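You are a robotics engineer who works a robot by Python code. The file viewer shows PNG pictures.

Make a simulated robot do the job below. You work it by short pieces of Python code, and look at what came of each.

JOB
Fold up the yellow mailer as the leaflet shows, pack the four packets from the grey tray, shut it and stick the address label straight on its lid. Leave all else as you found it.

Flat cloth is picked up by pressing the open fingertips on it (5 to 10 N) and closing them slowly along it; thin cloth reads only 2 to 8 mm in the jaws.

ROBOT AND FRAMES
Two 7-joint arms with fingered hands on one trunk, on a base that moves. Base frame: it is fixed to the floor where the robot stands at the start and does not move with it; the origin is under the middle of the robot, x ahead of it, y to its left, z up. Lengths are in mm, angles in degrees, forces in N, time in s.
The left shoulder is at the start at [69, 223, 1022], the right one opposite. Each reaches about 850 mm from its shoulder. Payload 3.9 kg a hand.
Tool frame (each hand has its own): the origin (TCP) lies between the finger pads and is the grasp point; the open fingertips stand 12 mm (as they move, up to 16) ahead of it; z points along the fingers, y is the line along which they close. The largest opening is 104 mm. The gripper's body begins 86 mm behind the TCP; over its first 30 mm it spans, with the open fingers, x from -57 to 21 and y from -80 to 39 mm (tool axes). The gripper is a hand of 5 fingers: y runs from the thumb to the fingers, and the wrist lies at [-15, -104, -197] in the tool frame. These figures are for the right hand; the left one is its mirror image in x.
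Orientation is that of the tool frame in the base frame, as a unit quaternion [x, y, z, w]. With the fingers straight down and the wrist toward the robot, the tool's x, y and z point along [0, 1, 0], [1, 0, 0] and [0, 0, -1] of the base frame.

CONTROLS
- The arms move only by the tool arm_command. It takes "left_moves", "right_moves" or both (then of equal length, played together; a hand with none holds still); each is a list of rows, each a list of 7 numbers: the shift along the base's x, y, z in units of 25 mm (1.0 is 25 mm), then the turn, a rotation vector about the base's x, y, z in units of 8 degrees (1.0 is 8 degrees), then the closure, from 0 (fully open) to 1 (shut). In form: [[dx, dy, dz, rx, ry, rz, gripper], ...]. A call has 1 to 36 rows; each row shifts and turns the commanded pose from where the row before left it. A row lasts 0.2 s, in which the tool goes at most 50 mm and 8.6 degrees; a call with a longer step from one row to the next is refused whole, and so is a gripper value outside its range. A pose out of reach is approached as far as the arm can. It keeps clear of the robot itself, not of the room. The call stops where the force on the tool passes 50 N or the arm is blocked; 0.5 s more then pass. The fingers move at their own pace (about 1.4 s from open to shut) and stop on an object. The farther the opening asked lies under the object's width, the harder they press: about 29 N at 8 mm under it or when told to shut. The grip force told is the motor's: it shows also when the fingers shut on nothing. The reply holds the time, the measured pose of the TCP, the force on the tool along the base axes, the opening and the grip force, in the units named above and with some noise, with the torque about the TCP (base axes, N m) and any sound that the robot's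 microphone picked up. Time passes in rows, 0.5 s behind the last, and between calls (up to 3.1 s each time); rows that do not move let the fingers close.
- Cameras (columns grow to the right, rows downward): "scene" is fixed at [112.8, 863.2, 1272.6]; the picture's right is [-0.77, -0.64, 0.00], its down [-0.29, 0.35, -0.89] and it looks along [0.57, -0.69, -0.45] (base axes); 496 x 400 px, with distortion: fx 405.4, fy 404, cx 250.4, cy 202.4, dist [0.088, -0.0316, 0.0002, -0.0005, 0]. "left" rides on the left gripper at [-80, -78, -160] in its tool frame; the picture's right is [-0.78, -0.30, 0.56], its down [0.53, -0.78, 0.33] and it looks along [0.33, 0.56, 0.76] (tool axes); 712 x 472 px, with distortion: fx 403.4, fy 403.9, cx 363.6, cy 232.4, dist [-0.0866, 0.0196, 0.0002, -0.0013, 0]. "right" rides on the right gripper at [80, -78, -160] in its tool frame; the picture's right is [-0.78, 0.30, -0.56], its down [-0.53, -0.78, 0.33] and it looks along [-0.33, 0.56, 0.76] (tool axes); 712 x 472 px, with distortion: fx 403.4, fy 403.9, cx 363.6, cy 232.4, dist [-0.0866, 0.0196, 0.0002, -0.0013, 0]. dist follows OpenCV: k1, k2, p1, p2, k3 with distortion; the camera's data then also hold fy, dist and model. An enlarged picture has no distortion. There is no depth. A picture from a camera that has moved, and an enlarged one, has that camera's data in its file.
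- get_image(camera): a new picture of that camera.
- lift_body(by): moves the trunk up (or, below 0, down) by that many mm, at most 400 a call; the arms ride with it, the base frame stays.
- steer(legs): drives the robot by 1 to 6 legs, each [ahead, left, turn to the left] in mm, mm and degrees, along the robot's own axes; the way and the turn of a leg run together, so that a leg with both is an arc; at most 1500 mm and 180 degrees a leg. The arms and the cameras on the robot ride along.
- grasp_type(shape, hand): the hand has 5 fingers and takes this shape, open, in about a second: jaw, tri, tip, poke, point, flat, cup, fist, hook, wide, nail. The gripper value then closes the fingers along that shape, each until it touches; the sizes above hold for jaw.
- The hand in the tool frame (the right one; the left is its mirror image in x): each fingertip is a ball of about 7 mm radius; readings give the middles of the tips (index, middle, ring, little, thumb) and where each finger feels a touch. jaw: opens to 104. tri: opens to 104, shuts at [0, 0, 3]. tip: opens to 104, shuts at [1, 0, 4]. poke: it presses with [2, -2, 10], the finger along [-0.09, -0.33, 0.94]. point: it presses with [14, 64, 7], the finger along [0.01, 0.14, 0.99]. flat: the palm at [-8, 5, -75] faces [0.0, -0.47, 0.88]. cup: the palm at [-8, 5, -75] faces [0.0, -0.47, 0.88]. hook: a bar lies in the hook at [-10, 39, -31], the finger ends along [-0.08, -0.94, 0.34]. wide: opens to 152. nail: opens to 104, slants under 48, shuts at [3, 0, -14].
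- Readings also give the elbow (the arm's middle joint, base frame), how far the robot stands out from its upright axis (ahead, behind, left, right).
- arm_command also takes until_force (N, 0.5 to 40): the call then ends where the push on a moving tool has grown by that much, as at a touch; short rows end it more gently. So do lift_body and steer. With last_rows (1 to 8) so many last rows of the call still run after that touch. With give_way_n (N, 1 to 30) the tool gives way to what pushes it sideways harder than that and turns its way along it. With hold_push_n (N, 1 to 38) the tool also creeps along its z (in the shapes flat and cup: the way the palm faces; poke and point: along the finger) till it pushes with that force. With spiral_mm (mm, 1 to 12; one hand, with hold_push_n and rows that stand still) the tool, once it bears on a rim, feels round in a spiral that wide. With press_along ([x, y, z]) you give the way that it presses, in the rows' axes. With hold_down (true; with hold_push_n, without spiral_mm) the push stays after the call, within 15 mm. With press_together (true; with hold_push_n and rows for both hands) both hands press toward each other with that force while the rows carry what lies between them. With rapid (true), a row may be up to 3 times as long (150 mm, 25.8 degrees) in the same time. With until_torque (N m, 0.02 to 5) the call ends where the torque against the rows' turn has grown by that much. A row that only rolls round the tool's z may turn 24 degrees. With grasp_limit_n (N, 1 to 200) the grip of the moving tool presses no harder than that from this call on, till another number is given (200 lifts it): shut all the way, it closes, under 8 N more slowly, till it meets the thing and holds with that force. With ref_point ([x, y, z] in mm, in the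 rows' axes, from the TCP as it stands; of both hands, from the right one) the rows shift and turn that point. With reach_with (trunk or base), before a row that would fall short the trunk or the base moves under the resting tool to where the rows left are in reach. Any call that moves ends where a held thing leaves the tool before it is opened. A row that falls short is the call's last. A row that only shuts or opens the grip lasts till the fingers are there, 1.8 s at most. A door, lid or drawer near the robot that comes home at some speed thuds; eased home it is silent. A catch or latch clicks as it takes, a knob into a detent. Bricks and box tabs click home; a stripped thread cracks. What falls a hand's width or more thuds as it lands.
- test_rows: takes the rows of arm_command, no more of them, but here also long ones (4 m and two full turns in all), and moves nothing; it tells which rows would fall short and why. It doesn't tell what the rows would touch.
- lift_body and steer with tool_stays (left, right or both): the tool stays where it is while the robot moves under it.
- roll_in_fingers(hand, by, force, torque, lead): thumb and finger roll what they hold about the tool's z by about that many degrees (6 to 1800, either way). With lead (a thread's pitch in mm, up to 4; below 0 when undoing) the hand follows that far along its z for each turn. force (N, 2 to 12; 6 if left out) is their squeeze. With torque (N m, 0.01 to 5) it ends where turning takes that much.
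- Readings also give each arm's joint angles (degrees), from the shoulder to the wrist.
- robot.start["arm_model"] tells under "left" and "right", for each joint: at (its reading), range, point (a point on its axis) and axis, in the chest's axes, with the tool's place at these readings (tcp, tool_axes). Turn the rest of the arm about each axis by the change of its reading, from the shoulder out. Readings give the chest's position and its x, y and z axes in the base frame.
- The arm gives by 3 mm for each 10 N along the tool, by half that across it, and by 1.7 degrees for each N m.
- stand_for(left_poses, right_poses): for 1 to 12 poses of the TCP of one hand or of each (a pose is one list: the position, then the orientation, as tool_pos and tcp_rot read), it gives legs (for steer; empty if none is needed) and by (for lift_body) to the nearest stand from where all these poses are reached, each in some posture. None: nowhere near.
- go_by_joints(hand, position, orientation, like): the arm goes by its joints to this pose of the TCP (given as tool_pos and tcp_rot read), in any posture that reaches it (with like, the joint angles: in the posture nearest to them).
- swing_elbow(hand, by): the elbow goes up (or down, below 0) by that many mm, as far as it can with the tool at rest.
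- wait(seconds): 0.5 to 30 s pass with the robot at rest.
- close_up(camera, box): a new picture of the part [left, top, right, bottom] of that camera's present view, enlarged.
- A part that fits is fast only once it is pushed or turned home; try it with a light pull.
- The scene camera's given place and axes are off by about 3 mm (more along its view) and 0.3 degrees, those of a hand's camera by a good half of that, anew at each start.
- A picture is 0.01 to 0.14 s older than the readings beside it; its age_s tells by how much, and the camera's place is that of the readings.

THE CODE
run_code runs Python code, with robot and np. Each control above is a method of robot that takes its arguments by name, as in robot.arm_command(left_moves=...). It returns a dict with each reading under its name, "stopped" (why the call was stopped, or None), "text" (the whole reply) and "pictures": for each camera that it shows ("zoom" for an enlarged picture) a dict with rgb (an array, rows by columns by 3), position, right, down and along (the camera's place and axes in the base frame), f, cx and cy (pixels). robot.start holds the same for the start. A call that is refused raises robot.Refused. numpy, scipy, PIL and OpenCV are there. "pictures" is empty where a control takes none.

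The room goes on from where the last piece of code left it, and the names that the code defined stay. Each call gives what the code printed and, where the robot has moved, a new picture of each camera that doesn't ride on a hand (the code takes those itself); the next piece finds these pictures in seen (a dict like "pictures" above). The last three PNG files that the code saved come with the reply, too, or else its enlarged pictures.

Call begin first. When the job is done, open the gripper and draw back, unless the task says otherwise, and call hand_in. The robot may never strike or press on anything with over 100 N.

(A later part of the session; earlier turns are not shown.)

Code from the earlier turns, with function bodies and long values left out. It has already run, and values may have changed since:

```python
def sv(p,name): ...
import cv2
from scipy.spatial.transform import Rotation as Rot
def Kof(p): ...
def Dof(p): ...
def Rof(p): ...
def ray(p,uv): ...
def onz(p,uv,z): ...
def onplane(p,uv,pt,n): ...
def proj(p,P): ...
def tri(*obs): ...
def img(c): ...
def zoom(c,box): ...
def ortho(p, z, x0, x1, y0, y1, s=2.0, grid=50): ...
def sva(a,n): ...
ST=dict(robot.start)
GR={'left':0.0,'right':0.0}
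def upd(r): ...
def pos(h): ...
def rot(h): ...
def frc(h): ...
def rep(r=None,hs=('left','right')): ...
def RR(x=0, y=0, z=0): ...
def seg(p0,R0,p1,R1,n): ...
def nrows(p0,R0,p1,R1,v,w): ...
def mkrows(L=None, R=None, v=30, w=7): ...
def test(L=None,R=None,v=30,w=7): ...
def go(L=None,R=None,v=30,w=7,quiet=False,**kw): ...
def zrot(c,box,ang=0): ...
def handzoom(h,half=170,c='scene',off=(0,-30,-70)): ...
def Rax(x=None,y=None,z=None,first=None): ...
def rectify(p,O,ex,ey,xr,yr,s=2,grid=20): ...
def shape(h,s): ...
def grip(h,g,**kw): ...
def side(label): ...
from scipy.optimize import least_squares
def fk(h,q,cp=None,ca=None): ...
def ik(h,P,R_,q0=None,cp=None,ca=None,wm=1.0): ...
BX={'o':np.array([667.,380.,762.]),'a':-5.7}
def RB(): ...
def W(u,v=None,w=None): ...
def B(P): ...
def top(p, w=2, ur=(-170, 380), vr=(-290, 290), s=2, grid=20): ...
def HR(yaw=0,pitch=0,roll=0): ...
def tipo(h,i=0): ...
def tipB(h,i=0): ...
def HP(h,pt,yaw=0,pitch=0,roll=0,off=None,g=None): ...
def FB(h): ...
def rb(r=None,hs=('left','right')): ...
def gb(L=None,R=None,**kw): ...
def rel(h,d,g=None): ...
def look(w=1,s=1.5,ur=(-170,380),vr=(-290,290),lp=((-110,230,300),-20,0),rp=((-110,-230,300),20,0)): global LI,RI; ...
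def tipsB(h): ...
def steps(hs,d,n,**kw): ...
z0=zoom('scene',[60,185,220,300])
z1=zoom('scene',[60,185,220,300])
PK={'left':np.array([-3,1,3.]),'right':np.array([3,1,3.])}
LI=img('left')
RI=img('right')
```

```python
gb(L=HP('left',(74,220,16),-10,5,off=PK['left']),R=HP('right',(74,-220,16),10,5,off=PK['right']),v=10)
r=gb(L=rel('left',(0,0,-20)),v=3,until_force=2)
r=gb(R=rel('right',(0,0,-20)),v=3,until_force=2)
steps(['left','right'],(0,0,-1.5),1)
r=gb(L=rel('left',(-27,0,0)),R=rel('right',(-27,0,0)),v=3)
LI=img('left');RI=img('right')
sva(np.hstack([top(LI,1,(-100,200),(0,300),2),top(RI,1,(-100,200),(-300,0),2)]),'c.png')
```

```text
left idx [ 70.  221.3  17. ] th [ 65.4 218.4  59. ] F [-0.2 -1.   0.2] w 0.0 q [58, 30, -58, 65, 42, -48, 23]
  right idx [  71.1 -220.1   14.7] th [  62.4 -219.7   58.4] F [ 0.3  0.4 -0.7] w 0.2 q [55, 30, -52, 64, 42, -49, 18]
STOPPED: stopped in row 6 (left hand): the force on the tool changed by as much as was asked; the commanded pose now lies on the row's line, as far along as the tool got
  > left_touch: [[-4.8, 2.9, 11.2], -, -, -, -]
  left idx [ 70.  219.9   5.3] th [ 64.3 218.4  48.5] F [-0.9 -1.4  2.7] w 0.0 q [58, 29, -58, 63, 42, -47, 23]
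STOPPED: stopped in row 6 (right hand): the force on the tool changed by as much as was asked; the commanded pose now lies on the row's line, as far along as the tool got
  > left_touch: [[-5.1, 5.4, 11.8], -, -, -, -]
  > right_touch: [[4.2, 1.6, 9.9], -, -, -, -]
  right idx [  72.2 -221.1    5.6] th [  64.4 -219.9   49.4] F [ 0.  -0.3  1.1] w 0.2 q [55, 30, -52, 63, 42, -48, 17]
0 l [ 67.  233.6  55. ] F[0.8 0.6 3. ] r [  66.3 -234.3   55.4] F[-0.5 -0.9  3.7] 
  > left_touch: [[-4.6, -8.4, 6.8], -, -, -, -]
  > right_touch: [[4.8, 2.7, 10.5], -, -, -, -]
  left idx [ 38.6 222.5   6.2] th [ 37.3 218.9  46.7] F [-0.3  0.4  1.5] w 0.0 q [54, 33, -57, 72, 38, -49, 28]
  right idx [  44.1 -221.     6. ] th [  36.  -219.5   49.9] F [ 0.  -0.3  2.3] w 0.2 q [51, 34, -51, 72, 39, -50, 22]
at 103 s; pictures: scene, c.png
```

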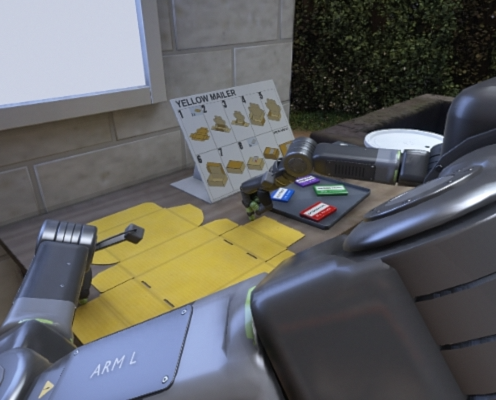

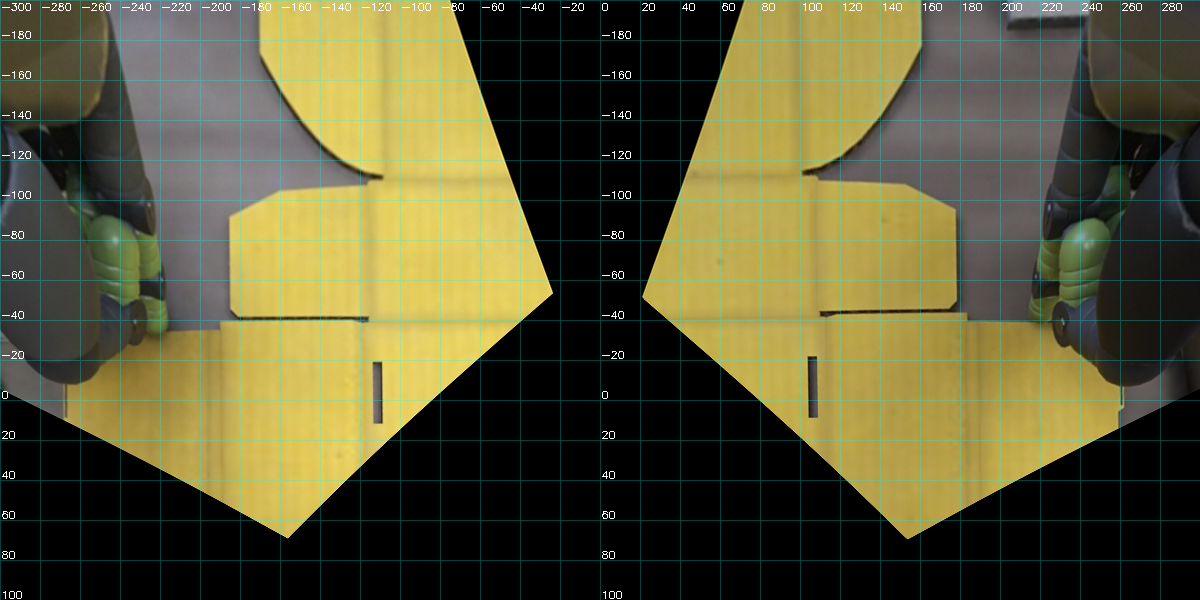

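```python
BX['o']=W(-33.5,3,0); BX['a']+=0.7
def settle(hs=('left','right'),n=2):
    return upd(robot.arm_command(**{h+'_moves':[[0,0,0,0,0,0,float(GR[h])]]*n for h in hs}))
def gp(L=None,R=None,fix=True,**kw):
    # free-air move, settled and corrected once
    hs=[h for h,x in(('left',L),('right',R)) if x is not None]
    r=go(L,R,quiet=True,**kw)
    if r['stopped']: rb(r,hs); return r
    r=settle(hs)
    T={h:(x if isinstance(x,tuple) else x[-1]) for h,x in(('left',L),('right',R)) if x is not None}
    err={h:(np.linalg.norm(T[h][0]-pos(h)) if T[h][0] is not None else 0) for h in hs}
    if fix and 1.5<max(err.values())<10:
        r=go(T.get('left'),T.get('right'),quiet=True); r=settle(hs,1)
    elif max(err.values())>=10: print('FAR OFF',err)
    rb(r,hs); return r
gb(L=rel('left',(4,0,90)),R=rel('right',(4,0,90)),v=15)
shape('left','jaw'); shape('right','point')
PT={'left':np.array([-13.8,62.5,0.]),'right':np.array([13.8,62.5,0.])}
Z3=(0,0,0)
test(L=HP('left',(20,35,40),-65,0,off=Z3),R=[HP('right',(-200,-70,100),15,45,off=PT['right']),HP('right',(-180,-60,-24),15,45,off=PT['right'])])
gp(L=HP('left',(20,35,40),-65,0,off=Z3),R=HP('right',(-200,-70,100),15,45,off=PT['right']))
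gp(R=HP('right',(-180,-60,-24),15,45,off=PT['right']))
r=gb(L=rel('left',(0,0,-40)),v=4,until_force=3)
sv(img('left'),'a.png'); sv(img('right'),'b.png')
```

```text
left idx [ 85.4 218.6  93.2] th [ 77.5 215.  137. ] F [-0.1  0.2  0.8] w 0.0 q [60, 35, -54, 79, 43, -61, 27]
  right idx [  79.6 -224.2   93.3] th [  71.6 -222.5  137.2] F [-0.3  0.2  0.2] w 0.2 q [57, 36, -48, 79, 43, -61, 22]
every row is in reach
left fingertips at the last pose, as now bent (base frame): [[670.0, 376.0, 799.0], [688.0, 377.0, 799.0], [703.0, 382.0, 803.0], [715.0, 392.0, 820.0], [638.0, 485.0, 801.0]]
right fingertips at the last pose, as now bent (base frame): [[450.0, 353.0, 734.0], [365.0, 316.0, 731.0], [363.0, 300.0, 732.0], [362.0, 287.0, 734.0], [409.0, 351.0, 736.0]]
  > left_mean force: [-0.49, -0.05, -0.02]
  > right_mean force: [0.39, -0.24, 0.19]
  left idx [ 36.7 -15.8  36.2] th [-5.6 88.8 37.3] F [ 0.5 -0.1  0.3] w 97.8 q [63, 18, -62, 66, 73, -59, -29]
  right idx [-201.2  -69.5   95.1] th [-242.5  -74.5   97.4] F [-0.3  0.6  0.6] w 0.2 q [-19, 39, -42, 134, -66, -39, 80]
  > left_mean force: [0.22, -0.23, -0.08]
  > right_mean force: [0.32, -0.32, 0.03]
  right idx [-180.3  -62.4  -28.2] th [-221.6  -67.4  -26. ] F [0.1 0.  0.2] w 0.2 q [-13, 31, -45, 106, -94, -34, 111]
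STOPPED: stopped in row 9 (left hand): the force on the tool changed by as much as was asked; the commanded pose now lies on the row's line, as far along as the tool got
  left idx [ 37.  -15.7   8.6] th [-5.3 88.9  9.2] F [-0.1 -0.5  0.3] w 97.8 q [60, 17, -62, 62, 73, -56, -32]
at 123 s; pictures: scene, a.png, b.png
```

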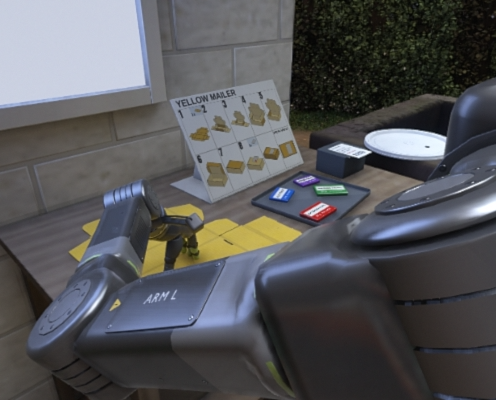

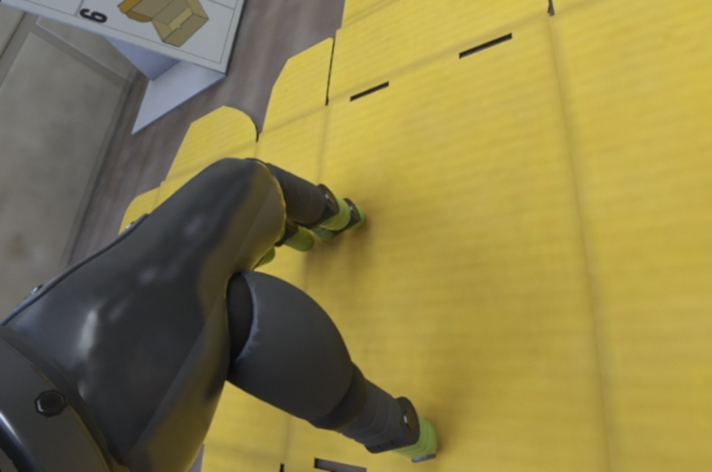

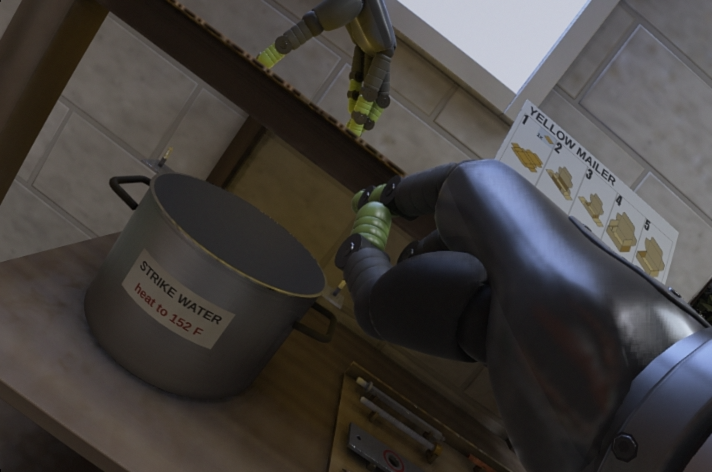

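```python
r=gb(L=rel('left',(0,0,-4)),v=2)
T=[]
for i in range(4): settle(['right'],1); T.append(tipo('right'))
print(np.array(T)); PT['right']=np.mean(T,0)
CMD={}
def cgo(h,tgt,**kw):
    # move from the tracked commanded pose (keeps contact offsets right)
    p0,R0=CMD[h]; v=kw.pop('v',6); w=kw.pop('w',5); still=kw.pop('still',0)
    tg=[tgt] if isinstance(tgt,tuple) else tgt; rows=[]; g0=GR[h]
    for t in tg:
        p1=p0 if t[0] is None else np.array(t[0]); R1=R0 if t[1] is None else t[1]; g1=g0 if len(t)<3 or t[2] is None else t[2]
        n=nrows(p0,R0,p1,R1,v,w)
        rows+=[[float(a) for a in rw]+[float(g0+(g1-g0)*(j+1)/n)] for j,rw in enumerate(seg(p0,R0,p1,R1,n))]; p0,R0,g0=p1,R1,g1
    rows+=[[0,0,0,0,0,0,float(g0)]]*still
    for i in range(0,len(rows),36):
        r=upd(robot.arm_command(**{h+'_moves':rows[i:i+36]},**kw))
        if r['stopped']: break
    GR[h]=g0
    CMD[h]=(pos(h),rot(h)) if r['stopped'] else (p0,R0)
    return r
def sync(h): settle([h],2); CMD[h]=(pos(h),rot(h))
def MF(h):
    return RB().inv().apply(ST[h+'_mean force'])
def frontpt(th,v=-60,rho=60,off=8):
    t=np.radians(th); return (-74-rho*np.cos(t)-off*np.sin(t),v,0.5+rho*np.sin(t)-off*np.cos(t))
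sync('right')
cgo('right',HP('right',(-135,-60,-22),15,45,off=PT['right']))
for th in [0,10,20,35,50]:
    r=cgo('right',HP('right',frontpt(th),15,45,off=PT['right']),still=4)
    print(th,tipB('right'),np.round(MF('right'),2).tolist(),np.round(MF('left'),2).tolist(),ST.get('right_touch'),r['stopped'])
sv(img('left'),'a.png'); sv(img('right'),'b.png')
```

```text
> left_touch: [-, [8.1, 61.1, 10.8], -, -, -]
  left idx [ 37.5 -15.5   8.5] th [-4.9 89.1  8.4] F [-1.   0.3  4.3] w 97.1 q [60, 17, -61, 62, 73, -56, -33]
[[12.4 58.5  3.4]
 [12.4 58.5  3.4]
 [12.4 58.5  3.4]
 [12.4 58.5  3.4]]
0 [-135.   -58.7    0.8] [-1.77, -0.47, -1.52] [0.08, 0.17, 5.84] [[13.2, 70.8, -18.9], None, None, None, None] None
10 [-134.2  -58.3    5.8] [-0.67, 0.35, -1.96] [0.88, 0.93, 7.04] [[13.1, 65.3, -12.1], None, None, None, None] None
20 [-133.6  -59.6   17.3] [-0.87, -0.54, -3.35] [0.83, 0.3, 9.02] [[12.1, 67.3, -11.8], None, None, None, None] None
35 [-128.4  -57.6   32.4] [-1.26, -0.67, -4.11] [0.65, 1.02, 11.65] [[9.6, 70.5, -3.8], None, None, None, None] None
50 [-119.2  -58.8   45.3] [-2.38, -1.92, -4.03] [1.69, 0.86, 11.68] [[10.8, 69.2, -2.6], None, None, None, None] None
at 143 s; pictures: scene, a.png, b.png
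```

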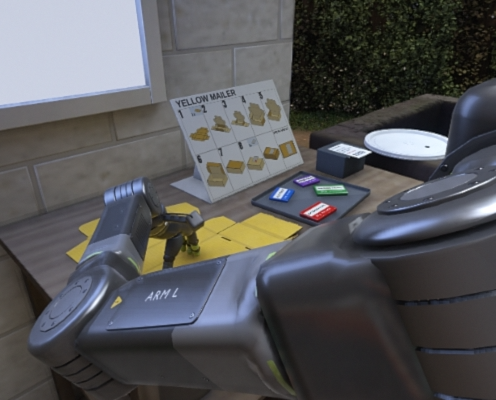

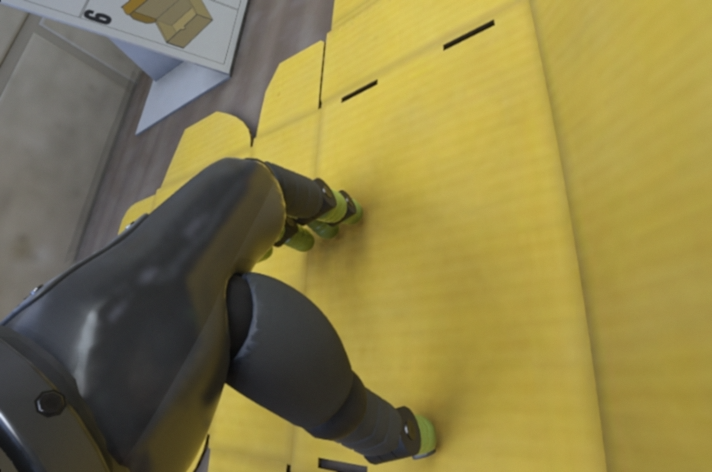

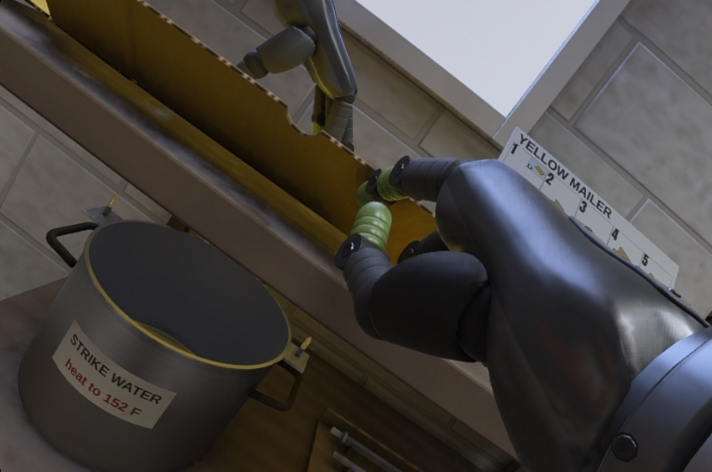

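```python
print(ST['right_fingertips'][0],B(pos('right')),B(CMD['right'][0]),np.degrees((rot('right')*CMD['right'][1].inv()).magnitude()))
r=gb(L=rel('left',(0,0,-4)),v=2)
print(tipsB('left'))
for th,pt in [(65,42),(80,38),(95,34)]:
    r=cgo('right',HP('right',frontpt(th,rho=56),15,pt,off=PT['right']),still=4)
    print(th,tipB('right'),tipo('right'),np.round(MF('right'),2).tolist(),np.round(MF('left'),2).tolist(),ST.get('right_touch'),r['stopped'])
print(tipsB('left'))
sv(img('left'),'a.png'); sv(img('right'),'b.png')
```

```text
[13.3, 62.7, 0.2] [-158.7  -83.     0.9] [-157.8  -83.3    2.4] 0.4354741125209281
  > left_touch: [-, [7.4, 61.4, 10.6], -, -, [-4.2, -63.3, 7.7]]
  > right_touch: [[10.1, 70.6, -3.5], -, -, -, -]
  left idx [ 40.4 -20.7   9.3] th [-3.3 86.5 10. ] F [ 0.3  1.4 13. ] w 93.4 q [60, 16, -61, 62, 73, -56, -33]
[[ 40.4 -20.7   9.3]
 [ 55.5 -13.2   8.1]
 [ 71.4  -8.6  12.6]
 [ 83.9   1.5  31.3]
 [ -3.3  86.5  10. ]]
65 [-103.7  -58.7   53.3] [13.7 63.4  0.3] [-3.9, -1.91, -1.82] [1.27, 2.09, 10.82] [[10.0, 69.0, 4.4], None, None, None, None] None
80 [-92.2 -57.7  60.3] [13.7 63.4  0.3] [-3.21, -0.79, -2.02] [0.96, 1.52, 10.76] [[9.1, 68.9, 4.0], None, None, None, None] None
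95 [-76.9 -58.1  63.5] [13.7 63.4  0.3] [-3.5, -0.96, -1.51] [1.14, 0.72, 9.9] [[10.3, 69.0, 4.8], None, None, None, None] None
[[ 41.7 -20.2  10.1]
 [ 56.8 -13.2   8.8]
 [ 72.6  -7.9  13.3]
 [ 85.    2.4  32. ]
 [ -3.4  86.5   9.9]]
at 154 s; pictures: scene, a.png, b.png
```

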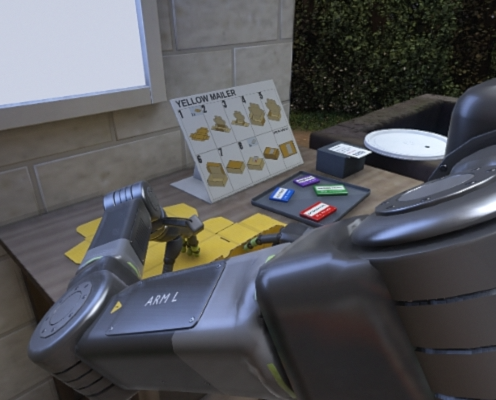

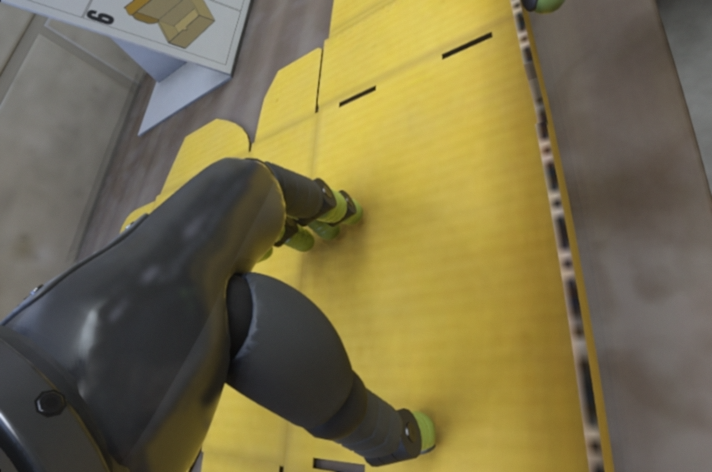

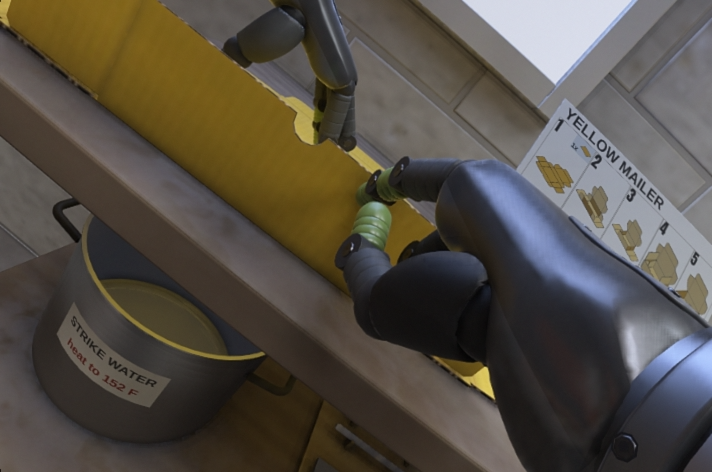

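```python
PT['right']=np.array([13.7,63.4,0.3])
for th,pt in [(103,30),(112,26),(104,26),(96,26),(88,26),(80,26),(70,26),(55,26)]:
    r=cgo('right',HP('right',frontpt(th,rho=56),15,pt,off=PT['right']),still=4)
    print(th,tipB('right'),tipo('right'),np.round(MF('right'),2).tolist(),np.round(MF('left'),2).tolist(),ST.get('right_touch'),r['stopped'])
    ST.pop('right_touch',None)
LI=img('left');RI=img('right')
sv(LI,'a.png'); sv(RI,'b.png')
```

```text
103 [-69.1 -60.   59.4] [12.8 63.7 -0.7] [-2.73, 0.88, 0.66] [2.01, -0.08, 9.48] [[10.3, 71.8, 3.8], None, None, None, None] None
112 [-63.1 -62.4  54.5] [13.6 61.6  0.2] [-3.26, -1.26, 0.43] [1.55, 0.58, 9.02] [[10.8, 68.9, 5.1], None, None, None, None] None
104 [-69.1 -58.2  57.4] [14.4 64.3 -0.6] [-1.92, -0.51, 0.0] [0.29, 0.65, 10.24] [[10.2, 70.2, 4.2], None, None, None, None] None
96 [-78.5 -60.4  55. ] [15.  61.2  0.5] [-1.33, -0.07, -0.6] [0.43, 1.05, 10.21] [[9.8, 69.7, 4.8], None, None, None, None] None
88 [-84.2 -60.2  56.8] [12.8 62.9 -0.4] [-0.48, 0.1, -0.15] [0.81, 0.35, 9.86] [[9.5, 68.9, 5.1], None, None, None, None] None
80 [-93.  -58.2  54.5] [13.7 63.6  0.1] [0.12, 0.02, -0.02] [0.23, 0.77, 10.05] None None
70 [-100.4  -58.9   50.1] [13.7 63.6  0.1] [-0.25, -0.41, -0.01] [0.74, 1.02, 9.63] None None
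55 [-112.3  -58.9   41.9] [13.7 63.6  0.1] [-0.29, 0.39, 0.04] [0.15, 1.17, 9.55] None None
at 173 s; pictures: scene, a.png, b.png
```

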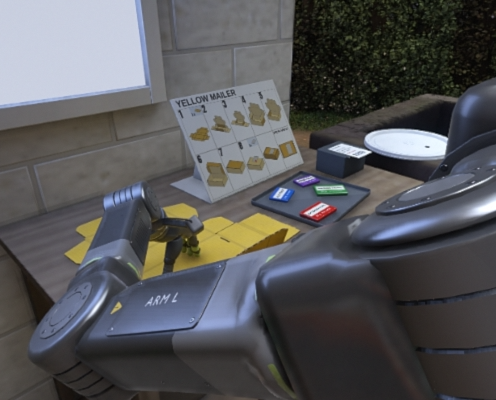

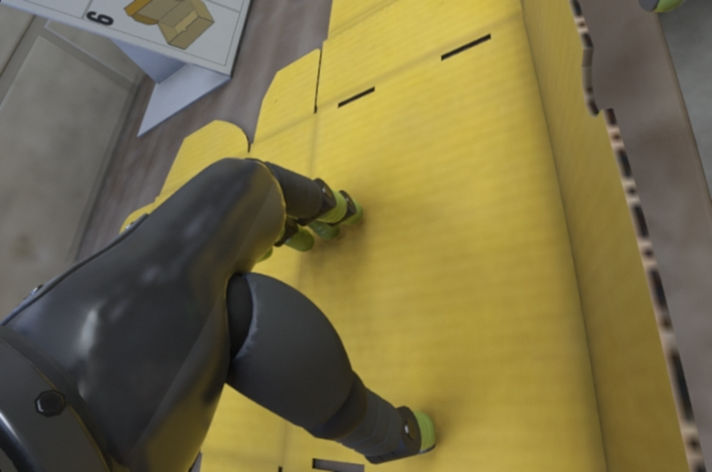

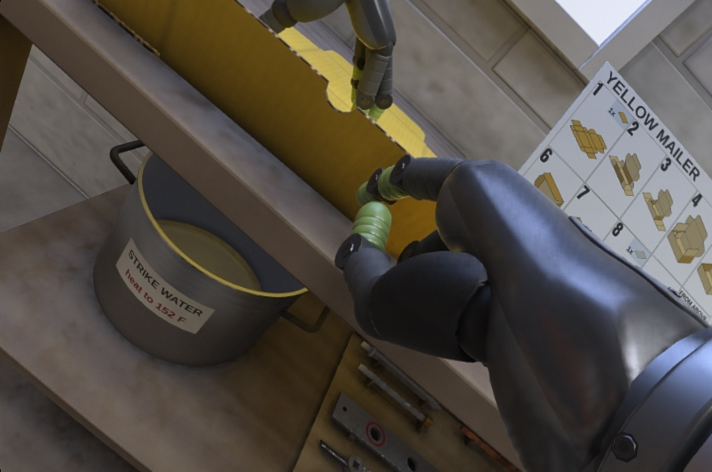

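```python
ANG=dict(F=84,B=0,FL=0,FR=0,BL=0,BR=0,lid=0,DL=0,DR=0,T=0,SL=0,SL2=0,SL3=0,SR=0,SR2=0,SR3=0)
def hinge(pt,ax,a):
    R_=Rot.from_rotvec(np.array(ax,float)*np.radians(a)).as_matrix(); T=np.eye(4); T[:3,:3]=R_; T[:3,3]=np.array(pt)-R_@np.array(pt); return T
def frames(A=None):
    A={**ANG,**(A or {})}; T={'base':np.eye(4)}; h=0.5
    T['F']=hinge((-74,0,h),(0,1,0),A['F']); T['B']=hinge((74,0,h),(0,-1,0),A['B'])
    T['lid']=T['B']@hinge((144.5,0,h),(0,-1,0),A['lid']); T['T']=T['lid']@hinge((289,0,h),(0,-1,0),A['T'])
    for s,c in((1,'L'),(-1,'R')):
        T['F'+c]=T['F']@hinge((0,113*s,h),(s,0,0),A['F'+c]); T['B'+c]=T['B']@hinge((0,113*s,h),(s,0,0),A['B'+c])
        T['D'+c]=T['lid']@hinge((0,104*s,h),(s,0,0),A['D'+c])
        T['S'+c]=hinge((0,116*s,h),(s,0,0),A['S'+c]); T['S'+c+'2']=T['S'+c]@hinge((0,187*s,h),(s,0,0),A['S'+c+'2']); T['S'+c+'3']=T['S'+c+'2']@hinge((0,193.5*s,h),(s,0,0),A['S'+c+'3'])
    return T
POLY={'base':[(-74,-116),(-74,116),(74,116),(74,-116)],'F':[(-74,-113),(-145.5,-113),(-145.5,-11),(-135,0),(-145.5,11),(-145.5,113),(-74,113)],'B':[(74,-113),(144.5,-113),(144.5,113),(74,113)],
 'lid':[(144.5,-104.5),(289,-104.5),(289,104.5),(144.5,104.5)],'T':[(289,-100),(335,-100),(349,-94),(355,-80),(355,80),(349,94),(335,100),(289,100)]}
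for s,c in((1,'L'),(-1,'R')):
    POLY['F'+c]=[(-77,113*s),(-77,178*s),(-81,182*s),(-127,182*s),(-140,157*s),(-143,113*s)]
    POLY['B'+c]=[(77,113*s),(77,178*s),(81,182*s),(127,182*s),(140,157*s),(143,113*s)]
    POLY['D'+c]=[(147,104*s),(150,117*s),(162,134*s),(182,151*s),(209,166*s),(261,166*s),(282,104*s)]
    POLY['S'+c]=[(-75,116*s),(-75,187*s),(75,187*s),(75,116*s)]
    POLY['S'+c+'2']=[(-71,187*s),(-71,193.5*s),(71,193.5*s),(71,187*s)]
    POLY['S'+c+'3']=[(-71,193.5*s),(-68,262*s),(68,262*s),(71,193.5*s)]
SLOTS=[[(a*24,b*106.8),(a*54,b*106.8),(a*54,b*111.2),(a*24,b*111.2)] for a in(1,-1) for b in(1,-1)]
def PP(name,uv,A=None,n=0.5):
    # box-frame position of flat point uv on a panel; n = height above (inner side +) in flat state
    return (frames(A)[name]@np.array([uv[0],uv[1],n,1.]))[:3]
def overlay(p,A=None,names=None,sc=1):
    o=np.ascontiguousarray(cv2.resize(p['rgb'],None,fx=sc,fy=sc,interpolation=cv2.INTER_CUBIC)); T=frames(A)
    L=[(k,v) for k,v in POLY.items() if names is None or k in names]+[('base',s) for s in SLOTS]
    for k,pl in L:
        pl=np.array(pl,float); q=np.vstack([np.linspace(pl[i],pl[(i+1)%len(pl)],8) for i in range(len(pl))])
        P=(np.c_[q,np.full(len(q),.7),np.ones(len(q))]@T[k].T)[:,:3]; Pw=BX['o']+RB().apply(P)
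        c=(Pw-p['position'])@Rof(p).T; ok=(c[:,2]>20)&(np.hypot(c[:,0],c[:,1])<1.4*c[:,2]); uv=(proj(p,Pw)+.5)*sc-.5
        for i in range(len(q)-1):
            if ok[i] and ok[i+1]: cv2.line(o,tuple((uv[i]*16).astype(int)),tuple((uv[i+1]*16).astype(int)),(255,0,60) if k!='base' else (0,80,255),1,cv2.LINE_AA,4)
    return o
def fit(obs,free=(),pose=False,apply=True):
    # obs: (picture, panel, flat uv, pixel)
    o0=BX['o'].copy();a0=BX['a'];R0_=RB()
    def un(x):
        A={k:x[i] for i,k in enumerate(free)}; d=x[len(free):] if pose else np.zeros(3); return A,o0+R0_.apply([d[0],d[1],0]),a0+d[2]
    def f(x):
        A,o,a=un(x); e=[]
        for p,k,uv,px in obs:
            P=o+RR(z=a).apply(PP(k,uv,A,.8)); oo,d=ray(p,px); e+=list(np.cross(P-oo,d))
        return np.array(e)
    s=least_squares(f,np.r_[[ANG[k] for k in free],np.zeros(3 if pose else 0)]); A,o,a=un(s.x)
    print('fit',{k:round(v,1) for k,v in A.items()},s.x[len(free):],'res',np.linalg.norm(f(s.x).reshape(-1,3),axis=1))
    if apply: ANG.update(A); BX['o']=o; BX['a']=a
fit([(LI,'base',(39,-109),(357,97)),(LI,'base',(-39,-109),(466,47)),(LI,'base',(-24,106.8),(313,459))],pose=True)
fit([(LI,'F',(-145.5,11),(607,111)),(RI,'F',(-145.5,11),(328,82)),(RI,'F',(-145.5,-11),(357,108))],free=['F'])
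sva(overlay(LI),'a.png'); sva(overlay(RI),'b.png')
```

```text
fit {} [ 45.8  -5.9 -15.9] res [ 7.4 12.1  5.2]
fit {'F': np.float64(61.5)} [] res [43.  26.4 31. ]
at 173 s; pictures: a.png, b.png
```

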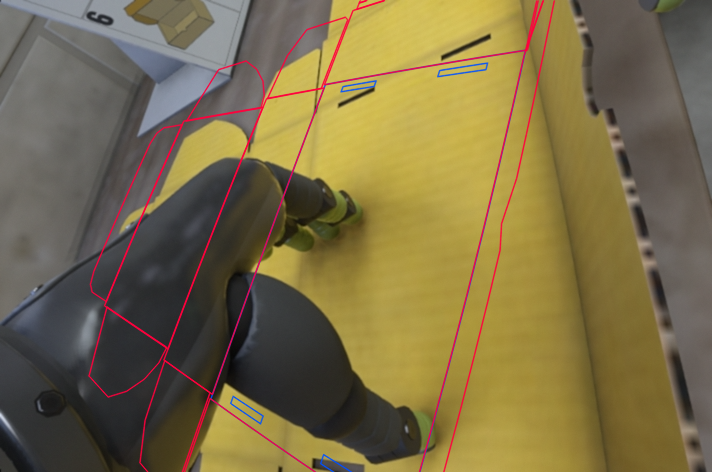

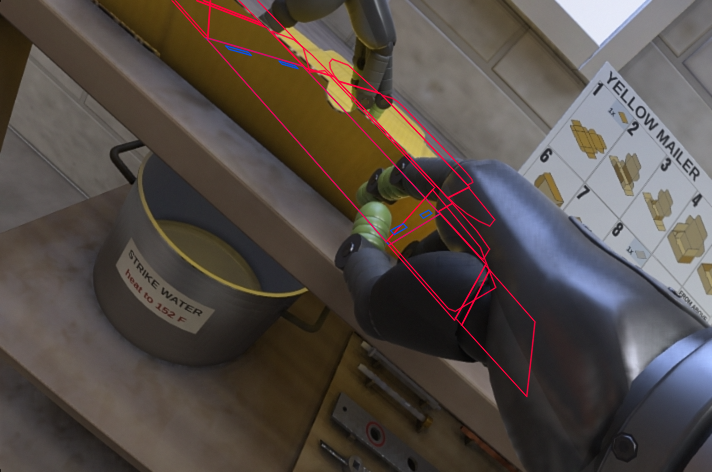

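```python
BX['a']=-5.5; BX['o']=BX['o']-RB().apply([45.8,-5.9,0]); ANG['F']=84
fit([(LI,'base',(39,-109),(357,97)),(LI,'base',(-39,-109),(466,47)),(LI,'base',(54,106.8),(313,459))],pose=True)
fit([(LI,'F',(-145.5,11),(607,111)),(RI,'F',(-145.5,11),(328,82)),(RI,'F',(-145.5,-11),(357,108))],free=['F'])
print(BX)
sva(overlay(LI),'a.png'); sva(overlay(RI,names=['F','FL','FR']),'b.png')
```

```text
fit {} [ 8.6 -3.8  2.7] res [0.5 0.8 1. ]
fit {'F': np.float64(71.0)} [] res [1.9 2.4 2.3]
{'o': array([642.3, 392.1, 762. ]), 'a': np.float64(-2.785137899512253)}
at 173 s; pictures: a.png, b.png
```

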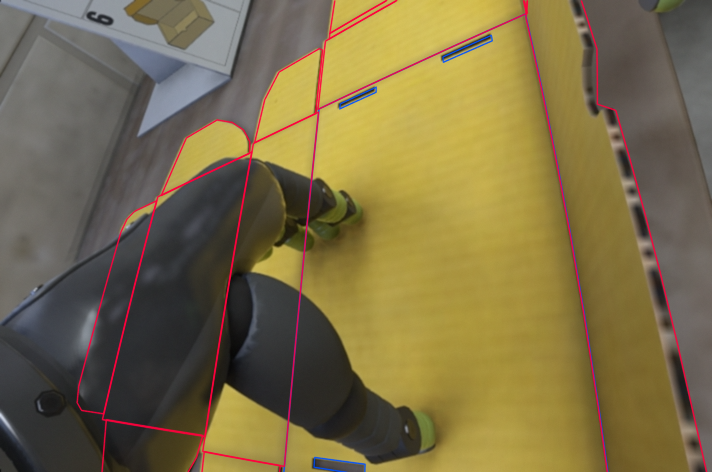

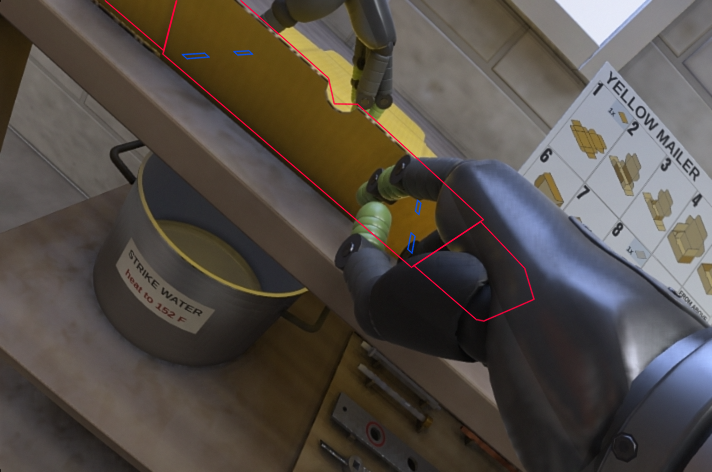

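```python
r=gb(L=rel('left',(0,0,-3)),v=2)
def foldlog(h,tg,**kw):
    ST.pop(h+'_touch',None)
    r=cgo(h,tg,still=3,**kw); o='right' if h=='left' else 'left'
    print(tipB(h),'F',MF(h),'other',MF(o),'touch',[i for i,t in enumerate(ST.get(h+'_touch') or []) if t is not None],r['stopped'] or '',[l for l in r['text'].split('\n') if 'sound' in l or 'heard' in l or 'click' in l])
    return r
cgo('right',HP('right',frontpt(58,v=-25,rho=57),10,26,off=PT['right']))
for th in [95,112,121]:
    foldlog('right',HP('right',frontpt(th,v=-25,rho=57),10,22,off=PT['right']))
LI=img('left'); sva(overlay(LI,{'F':121}),'a.png')
foldlog('right',HP('right',frontpt(70,v=-25,rho=57),10,22,off=PT['right']))
LI=img('left');RI=img('right')
sva(overlay(LI,{'F':90}),'b.png'); sva(overlay(RI,{'F':90},names=['F','FL','FR']),'c.png')
```

```text
> left_touch: [-, [7.8, 60.9, 11.8], -, -, [-4.2, -63.1, 7.8]]
  left idx [ 30.8 -19.4  10. ] th [-8.  89.1  8.4] F [ 0.3  1.7 12.9] w 93.6 q [60, 17, -61, 62, 73, -55, -33]
[-80.6 -24.6  56.4] F [-2.8  0.  -0.9] other [-0.   2.8 14.3] touch [0]  []
[-64. -25.  56.] F [-3.3 -0.1 -0.3] other [ 0.4  1.3 14.3] touch [0]  []
[-54.5 -24.8  54.5] F [-3.9 -0.2 -0. ] other [ 0.5  1.6 14.4] touch [0]  []
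[-101.5  -23.8   52. ] F [ 0.  -0.1  0.2] other [ 0.5  1.3 14. ] touch []  []
at 190 s; pictures: scene, a.png, b.png, c.png
```

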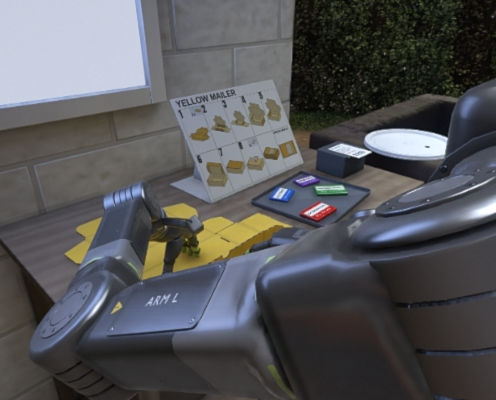

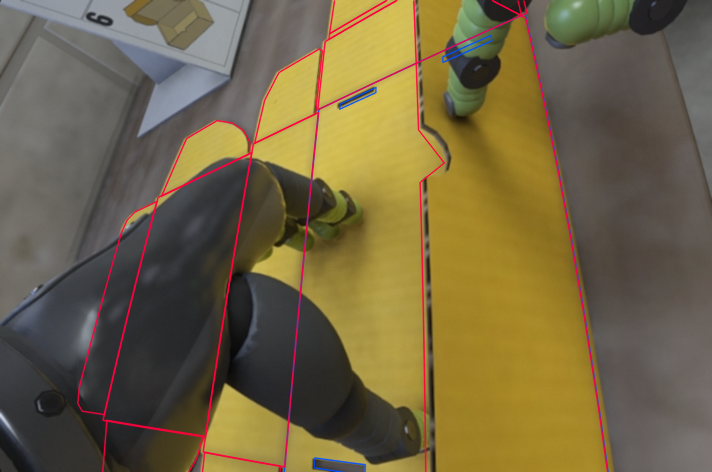

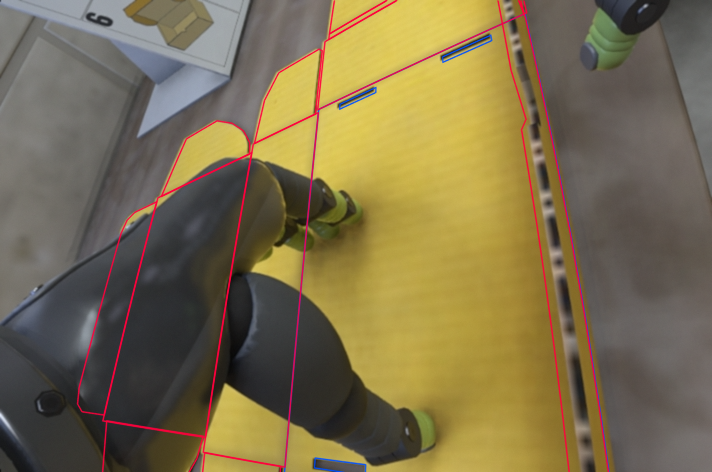

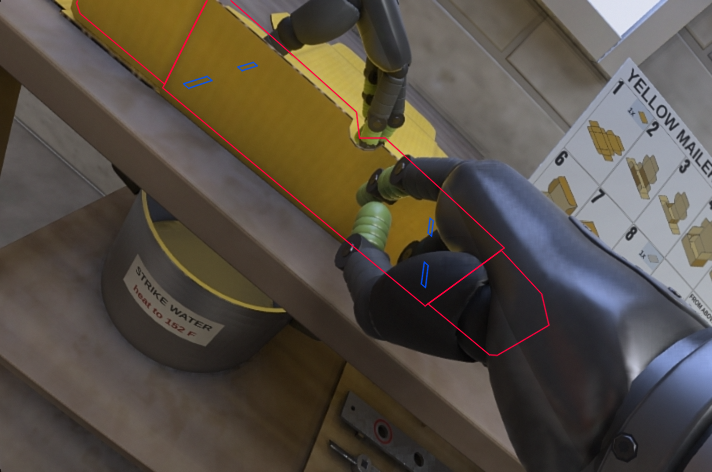

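```python
ANG['F']=88
gp(L=rel('left',(0,0,130)),R=HP('right',(-170,-120,170),15,10,off=PT['right']),v=20)
gp(L=HP('left',(-60,260,230),-50,0,off=Z3),R=HP('right',(-150,-220,200),60,-10,off=Z3))
print(ST['right_joint angles'])
RI=img('right'); LI=img('left'); sv(RI,'a.png'); sv(LI,'b.png')
```

```text
FAR OFF {'left': np.float64(39.13131738135073), 'right': np.float64(54.16140192195599)}
  > left_mean force: [-0.1, 0.07, -0.23]
  > right_mean force: [-0.36, 0.14, -0.17]
  left idx [ 30.8 -18.7  99.7] th [ -7.8  92.  100.3] F [-0.2  0.4  0.5] w 103.7 q [67, 19, -59, 70, 73, -66, -25]
  right idx [-147.8  -90.9  134.4] th [-185.3  -96.4  153.5] F [ 0.2 -0.7 -0.4] w 95.9 q [24, 48, -41, 144, 17, -80, 48]
  > left_mean force: [0.28, -0.46, 0.32]
  > right_mean force: [-0.25, -0.23, 0.1]
  left idx [-27.7 212.1 228.9] th [-97.8 306.1 230.2] F [ 0.2 -0.4  0. ] w 103.7 q [66, 57, -46, 103, 84, -77, -8]
  right idx [-132.  -158.5  190. ] th [-148.4 -180.4  222.5] F [-0.7  0.5  0.6] w 95.9 q [58, 54, -38, 109, 86, -90, -18]
[58.0, 53.9, -38.3, 108.8, 85.9, -90.4, -18.4]
at 201 s; pictures: scene, a.png, b.png
```

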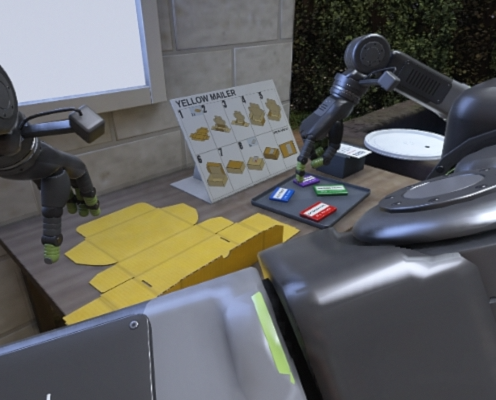

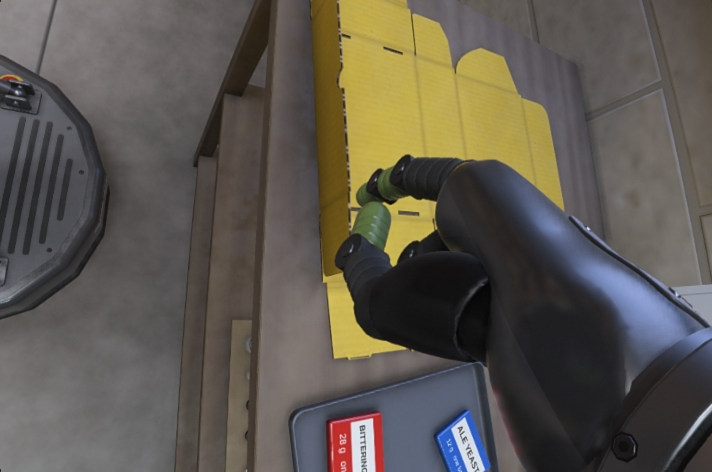

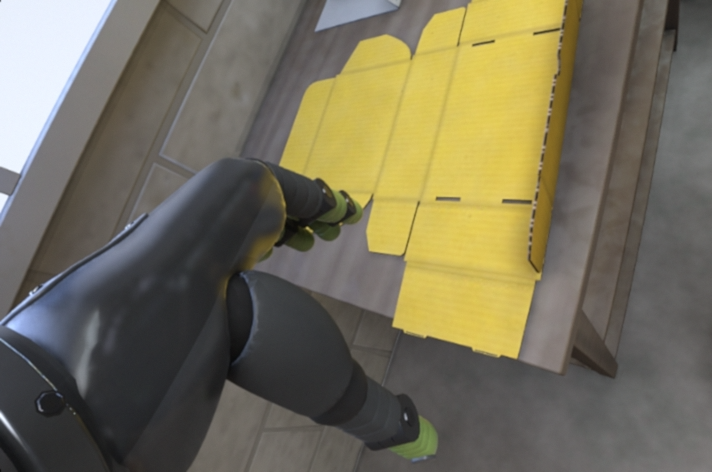

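```python
for z in (100,200,300,400): print(z,onz(RI,(108,190),z))
print('leg',onz(RI,(196,163),0),onz(LI,(612,378),0),'edge',onz(RI,(262,200),762))
print([k for k in ST.keys()])
STD=set(k for k in robot.start.keys())|{'left_mean force','right_mean force'}
def rb(r=None,hs=('left','right')):
    if r is not None:
        for ln in r['text'].split('\n'):
            k=ln.split(':')[0]
            if k not in STD and 'allow a turn' not in k and ln.strip(): print('  >',ln[:260])
    for h in hs: print(' ',h,'idx',tipB(h),'th',tipB(h,4),'F',FB(h),'w',ST[h+'_gripper_width'],'q',np.round(ST[h+'_joint angles']).astype(int).tolist())
def gp(L=None,R=None,fix=True,**kw):
    hs=[h for h,x in(('left',L),('right',R)) if x is not None]
    r0=go(L,R,quiet=True,**kw)
    if r0['stopped']: rb(r0,hs); return r0
    r=settle(hs)
    T={h:(x if isinstance(x,tuple) else x[-1]) for h,x in(('left',L),('right',R)) if x is not None}
    err={h:(np.linalg.norm(T[h][0]-pos(h)) if T[h][0] is not None else 0) for h in hs}
    if max(err.values())>=10:
        print('FAR OFF',err); rb(r0,hs); raise RuntimeError('fell short')
    if fix and 1.5<max(err.values()):
        r=go(T.get('left'),T.get('right'),quiet=True); r=settle(hs,1)
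    for h in hs: CMD[h]=(pos(h),rot(h))
    rb(r,hs); return r
sva(overlay(LI),'a.png'); sva(overlay(RI),'b.png')
```

```text
100 [337.2 491.7 100. ]
200 [342.2 461.8 200. ]
300 [347.2 432.  300. ]
400 [352.1 402.1 400. ]
leg [548.  609.8   0. ] [550.1 638.5   0. ] edge [501.1 289.9 762. ]
['stopped', 'text', 'time', 'left_tool_pos', 'left_tcp_rot', 'left_contact_force', 'left_torque', 'left_gripper_width', 'left_gripper_force', 'left_shape', 'left_fingertips', 'left_joint angles', 'left_elbow', 'right_tool_pos', 'right_tcp_rot', 'right_contact_force', 'right_torque', 'right_gripper_width', 'right_gripper_force', 'right_shape', 'right_fingertips', 'right_joint angles', 'right_elbow', 'trunk travel left (down, up)', 'robot x, y, heading', 'stands out', 'chest position', 'chest axes', 'pictures', 'arm_model', "right joints allow a turn about the tool's z of", "left joints allow a turn about the tool's z of", 'left_mean force', 'right_mean force', 'left_touch', 'stopped in row 13 (left hand)', 'stopped in row 13 (right hand)', 'stopped in row 10 (left hand)', 'stopped in row 10 (right hand)', 'stopped in row 6 (left hand)', 'stopped in row 6 (right hand)', 'stopped in row 9 (left hand)', 'right hand out of reach, approached as far as the arm can']
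at 201 s; pictures: a.png, b.png
```

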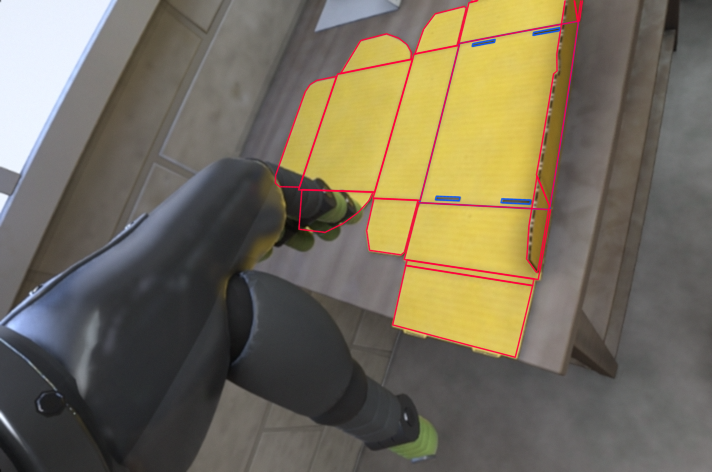

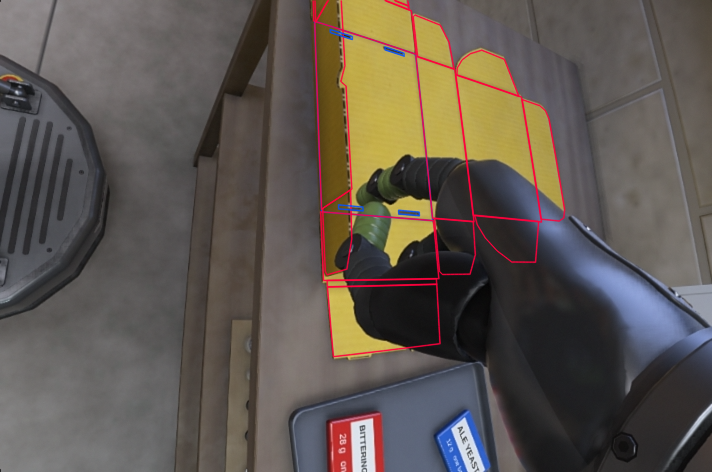

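```python
MCP=[(-3,26,-80),(12,30,-80),(28,28,-82),(43,20,-85)]; TB=(2,-28,-88)
CURL=[[(12,30,-35),(10,3,-33),(9,-4,-47)],[(26,25,-38),(25,0,-37),(25,-7,-55)],[(40,14,-47),(38,-4,-48),(37,-8,-62)]]
def _j(p,d,t,lp,ld,lt,m,i,tt): return [[(-5,p[0]-4,p[1]-1),(-6,d[0]-1,d[1]-2),(-6,*t)],[(11,*p),(11,*d),(11,t[0],t[1]+1)],[(28,p[0]-4,p[1]-3),(28,d[0]-2,d[1]-5),(28,t[0]+1,t[1]-4)],[(43,*lp),(43,*ld),(43,*lt)],[(0,*m),(0,*i),(0,*tt)]]
SH={'jaw':{0:_j((62,-42),(65,-13),(58,3),(40,-50),(50,-32),(57,-19),(-42,-50),(-52,-18),(-59,2)),.6:_j((49,-35),(42,-8),(28,3.5),(33,-48),(34,-26),(30,-13),(-43,-52),(-40,-18),(-28,3)),1:_j((34,-32),(19,-8),(5,3.5),(18,-47),(13,-25),(7,-12),(-33,-50),(-16,-19),(-7,3))},
 'nail':{0:[[(-2,55,-43),(-2,63,-17),(-2,59,2)]]+CURL+[[(0,-42,-50),(0,-52,-18),(0,-59,2)]],.5:[[(-2,52,-45),(-1,44,-20),(-1,32,-10.5)]]+CURL+[[(0,-46,-55),(0,-53,-21),(0,-33,-11)]],.75:[[(-2,47,-41),(-2,35,-18),(-2,20,-13.7)]]+CURL+[[(0,-45,-54),(0,-43,-19),(0,-21,-14.5)]],1:[[(-3,35,-36),(-3,20,-17),(-3,6,-13.5)]]+CURL+[[(0,-42,-52),(0,-28,-20),(0,-7,-14)]]},
 'poke':{0:[[(-3,25,-37),(-3,7,-14),(-3,1,3)]]+CURL+[[(-8,-42,-50),(-12,-20,-28),(-9,0,-39)]]},
 'point':{0:[[(-9,52,-43),(-12,60,-18),(-14,63,0)]]+CURL+[[(-15,-15,-55),(-19,12,-35),(-18,33,-27)]]},
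 'flat':{0:[[(-8,63,-52),(-10,80,-33),(-12,93,-20)],[(11,68,-50),(11,88,-30),(11,103,-15)],[(30,64,-52),(31,80,-32),(32,92,-17)],[(48,45,-60),(52,58,-40),(55,68,-28)],[(-28,5,-65),(-38,35,-52),(-42,56,-47)]]}}
SH['tip']={g:[v[0]]+CURL+[v[4]] for g,v in SH['jaw'].items()}
SH['tri']={g:v[:2]+CURL[1:]+[v[4]] for g,v in SH['jaw'].items()}
def caps(h,sh,g=0):
    ks=sorted(SH[sh]); A=np.array([SH[sh][k] for k in ks],float)
    J=A[0] if len(ks)==1 else np.apply_along_axis(lambda c:np.interp(g,ks,c),0,A)
    C=[]
    for i,nm in enumerate(['idx','mid','ring','lit','th']):
        ch=[np.array(MCP[i] if i<4 else TB,float)]+list(J[i]); rr=(8,7.5,7) if i<4 else (12,8.5,7.5)
        for k in range(3): C.append((nm+str(k),ch[k],ch[k+1],rr[k]))
    for x in(0,21,42): C.append(('palm',np.array([x,-58,-112.]),np.array([x,22,-86.]),13))
    C+=[('wrist',np.array([15,-85,-140.]),np.array([15,-104,-197.]),40),('cam',np.array([-80,-80,-165.]),np.array([-80,-82,-170.]),24),('stalk',np.array([-80,-85,-170.]),np.array([-20,-105,-165.]),10)]
    P=[];Rr=[];N=[]
    for nm,a,b,r in C:
        n=max(2,int(np.linalg.norm(b-a)/4)); q=np.linspace(a,b,n); P.append(q); Rr+=[r]*n; N+=[nm]*n
    P=np.vstack(P)
    if h=='right': P=P*[-1,1,1]
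    return P,np.array(Rr),N
def handpts(h,pose,sh,g=0):
    P,r,N=caps(h,sh,g); Pw=pose[0]+pose[1].apply(P); return RB().inv().apply(Pw-BX['o']),r,N
def pdist(q,pl):
    pl=np.array(pl,float); a=pl; b=np.roll(pl,-1,0); d=b-a
    t=np.clip(((q[:,None]-a)*d).sum(-1)/(d*d).sum(-1),0,1); e=np.linalg.norm(q[:,None]-a-t[...,None]*d,axis=-1).min(1)
    c=((a[:,1]>q[:,None,1])!=(b[:,1]>q[:,None,1]))&(q[:,None,0]<a[:,0]+(q[:,None,1]-a[:,1])*d[:,0]/np.where(d[:,1]==0,1e-9,d[:,1]))
    return np.where(c.sum(1)%2==1,0,e)
def clear(h,pose,sh,g=0,A=None,thr=6,other=None,pr=True,tag=''):
    P,r,N=handpts(h,pose,sh,g); T=frames(A); out=[]
    for k,pl in POLY.items():
        q=(np.c_[P,np.ones(len(P))]@np.linalg.inv(T[k]).T)[:,:3]; d=np.hypot(pdist(q[:,:2],pl),q[:,2]-.3)-r-.8; i=d.argmin()
        if d[i]<thr: out.append(f'{k}:{N[i]} {d[i]:.0f}{"i" if q[i,2]>0 else "o"}')
    Pw=BX['o']+RB().apply(P); tq=RR(z=6.2).apply(Pw-[667,380,0]); dz=np.linalg.norm(np.c_[np.maximum(0,-152-tq[:,0]),np.maximum(0,tq[:,1]-269),np.maximum(0,Pw[:,2]-761.3)],axis=1)-r; i=dz.argmin()
    if dz[i]<thr: out.append(f'table:{N[i]} {dz[i]:.0f}')
    if other is not None:
        P2,r2,N2=handpts(*other); D=np.linalg.norm(P[:,None]-P2,axis=-1)-r[:,None]-r2; i,j=np.unravel_index(D.argmin(),D.shape)
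        if D[i,j]<max(thr,25): out.append(f'HAND {N[i]}-{N2[j]} {D[i,j]:.0f}')
    if pr: print(tag,h,sh,'|',', '.join(out))
    return out
gp(L=HP('left',(-60,260,230),-40,0,off=Z3),R=HP('right',(-100,-200,220),30,0,off=Z3))
r=upd(robot.steer(legs=[[110,0,3]])); rb(r); print(ST['robot x, y, heading'],ST['chest position'])
r=upd(robot.lift_body(by=-50)); rb(r); print(ST['robot x, y, heading'],ST['chest position'])
LI=img('left');RI=img('right'); sva(np.hstack([overlay(LI),overlay(RI)]),'a.png')
```

```text
left idx [-18.8 218.2 227.3] th [-104.5  298.3  228.4] F [-0.1 -0.6  0.8] w 103.7 q [66, 58, -47, 107, 78, -75, 6]
  right idx [ -52.4 -157.4  221.2] th [ -82.  -170.7  248.6] F [0.6 0.4 0. ] w 95.9 q [57, 52, -37, 113, 68, -82, 12]
  left idx [ 80.8 242.1 228.4] th [ -9.  317.5 229.3] F [0.6 0.2 0.1] w 103.7 q [66, 58, -47, 107, 78, -75, 6]
  right idx [  67.2 -133.3  220.5] th [  38.3 -148.1  247.9] F [ 0.3  1.4 -0.2] w 95.9 q [57, 52, -37, 113, 69, -82, 12]
[185.4, 458.0, -3.0] [173.1, 458.1, 1153.8]
  left idx [ 81.4 243.2 179.1] th [ -8.4 318.6 179.8] F [-0.1  0.8  0.3] w 103.7 q [60, 55, -35, 111, 74, -82, 6]
  right idx [  66.5 -133.1  171.7] th [  37.7 -148.   199.1] F [-0.   0.6  0.3] w 95.9 q [57, 51, -32, 116, 68, -86, 13]
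[185.3, 457.9, -3.0] [188.0, 456.8, 1103.3]
at 207 s; pictures: scene, a.png
```

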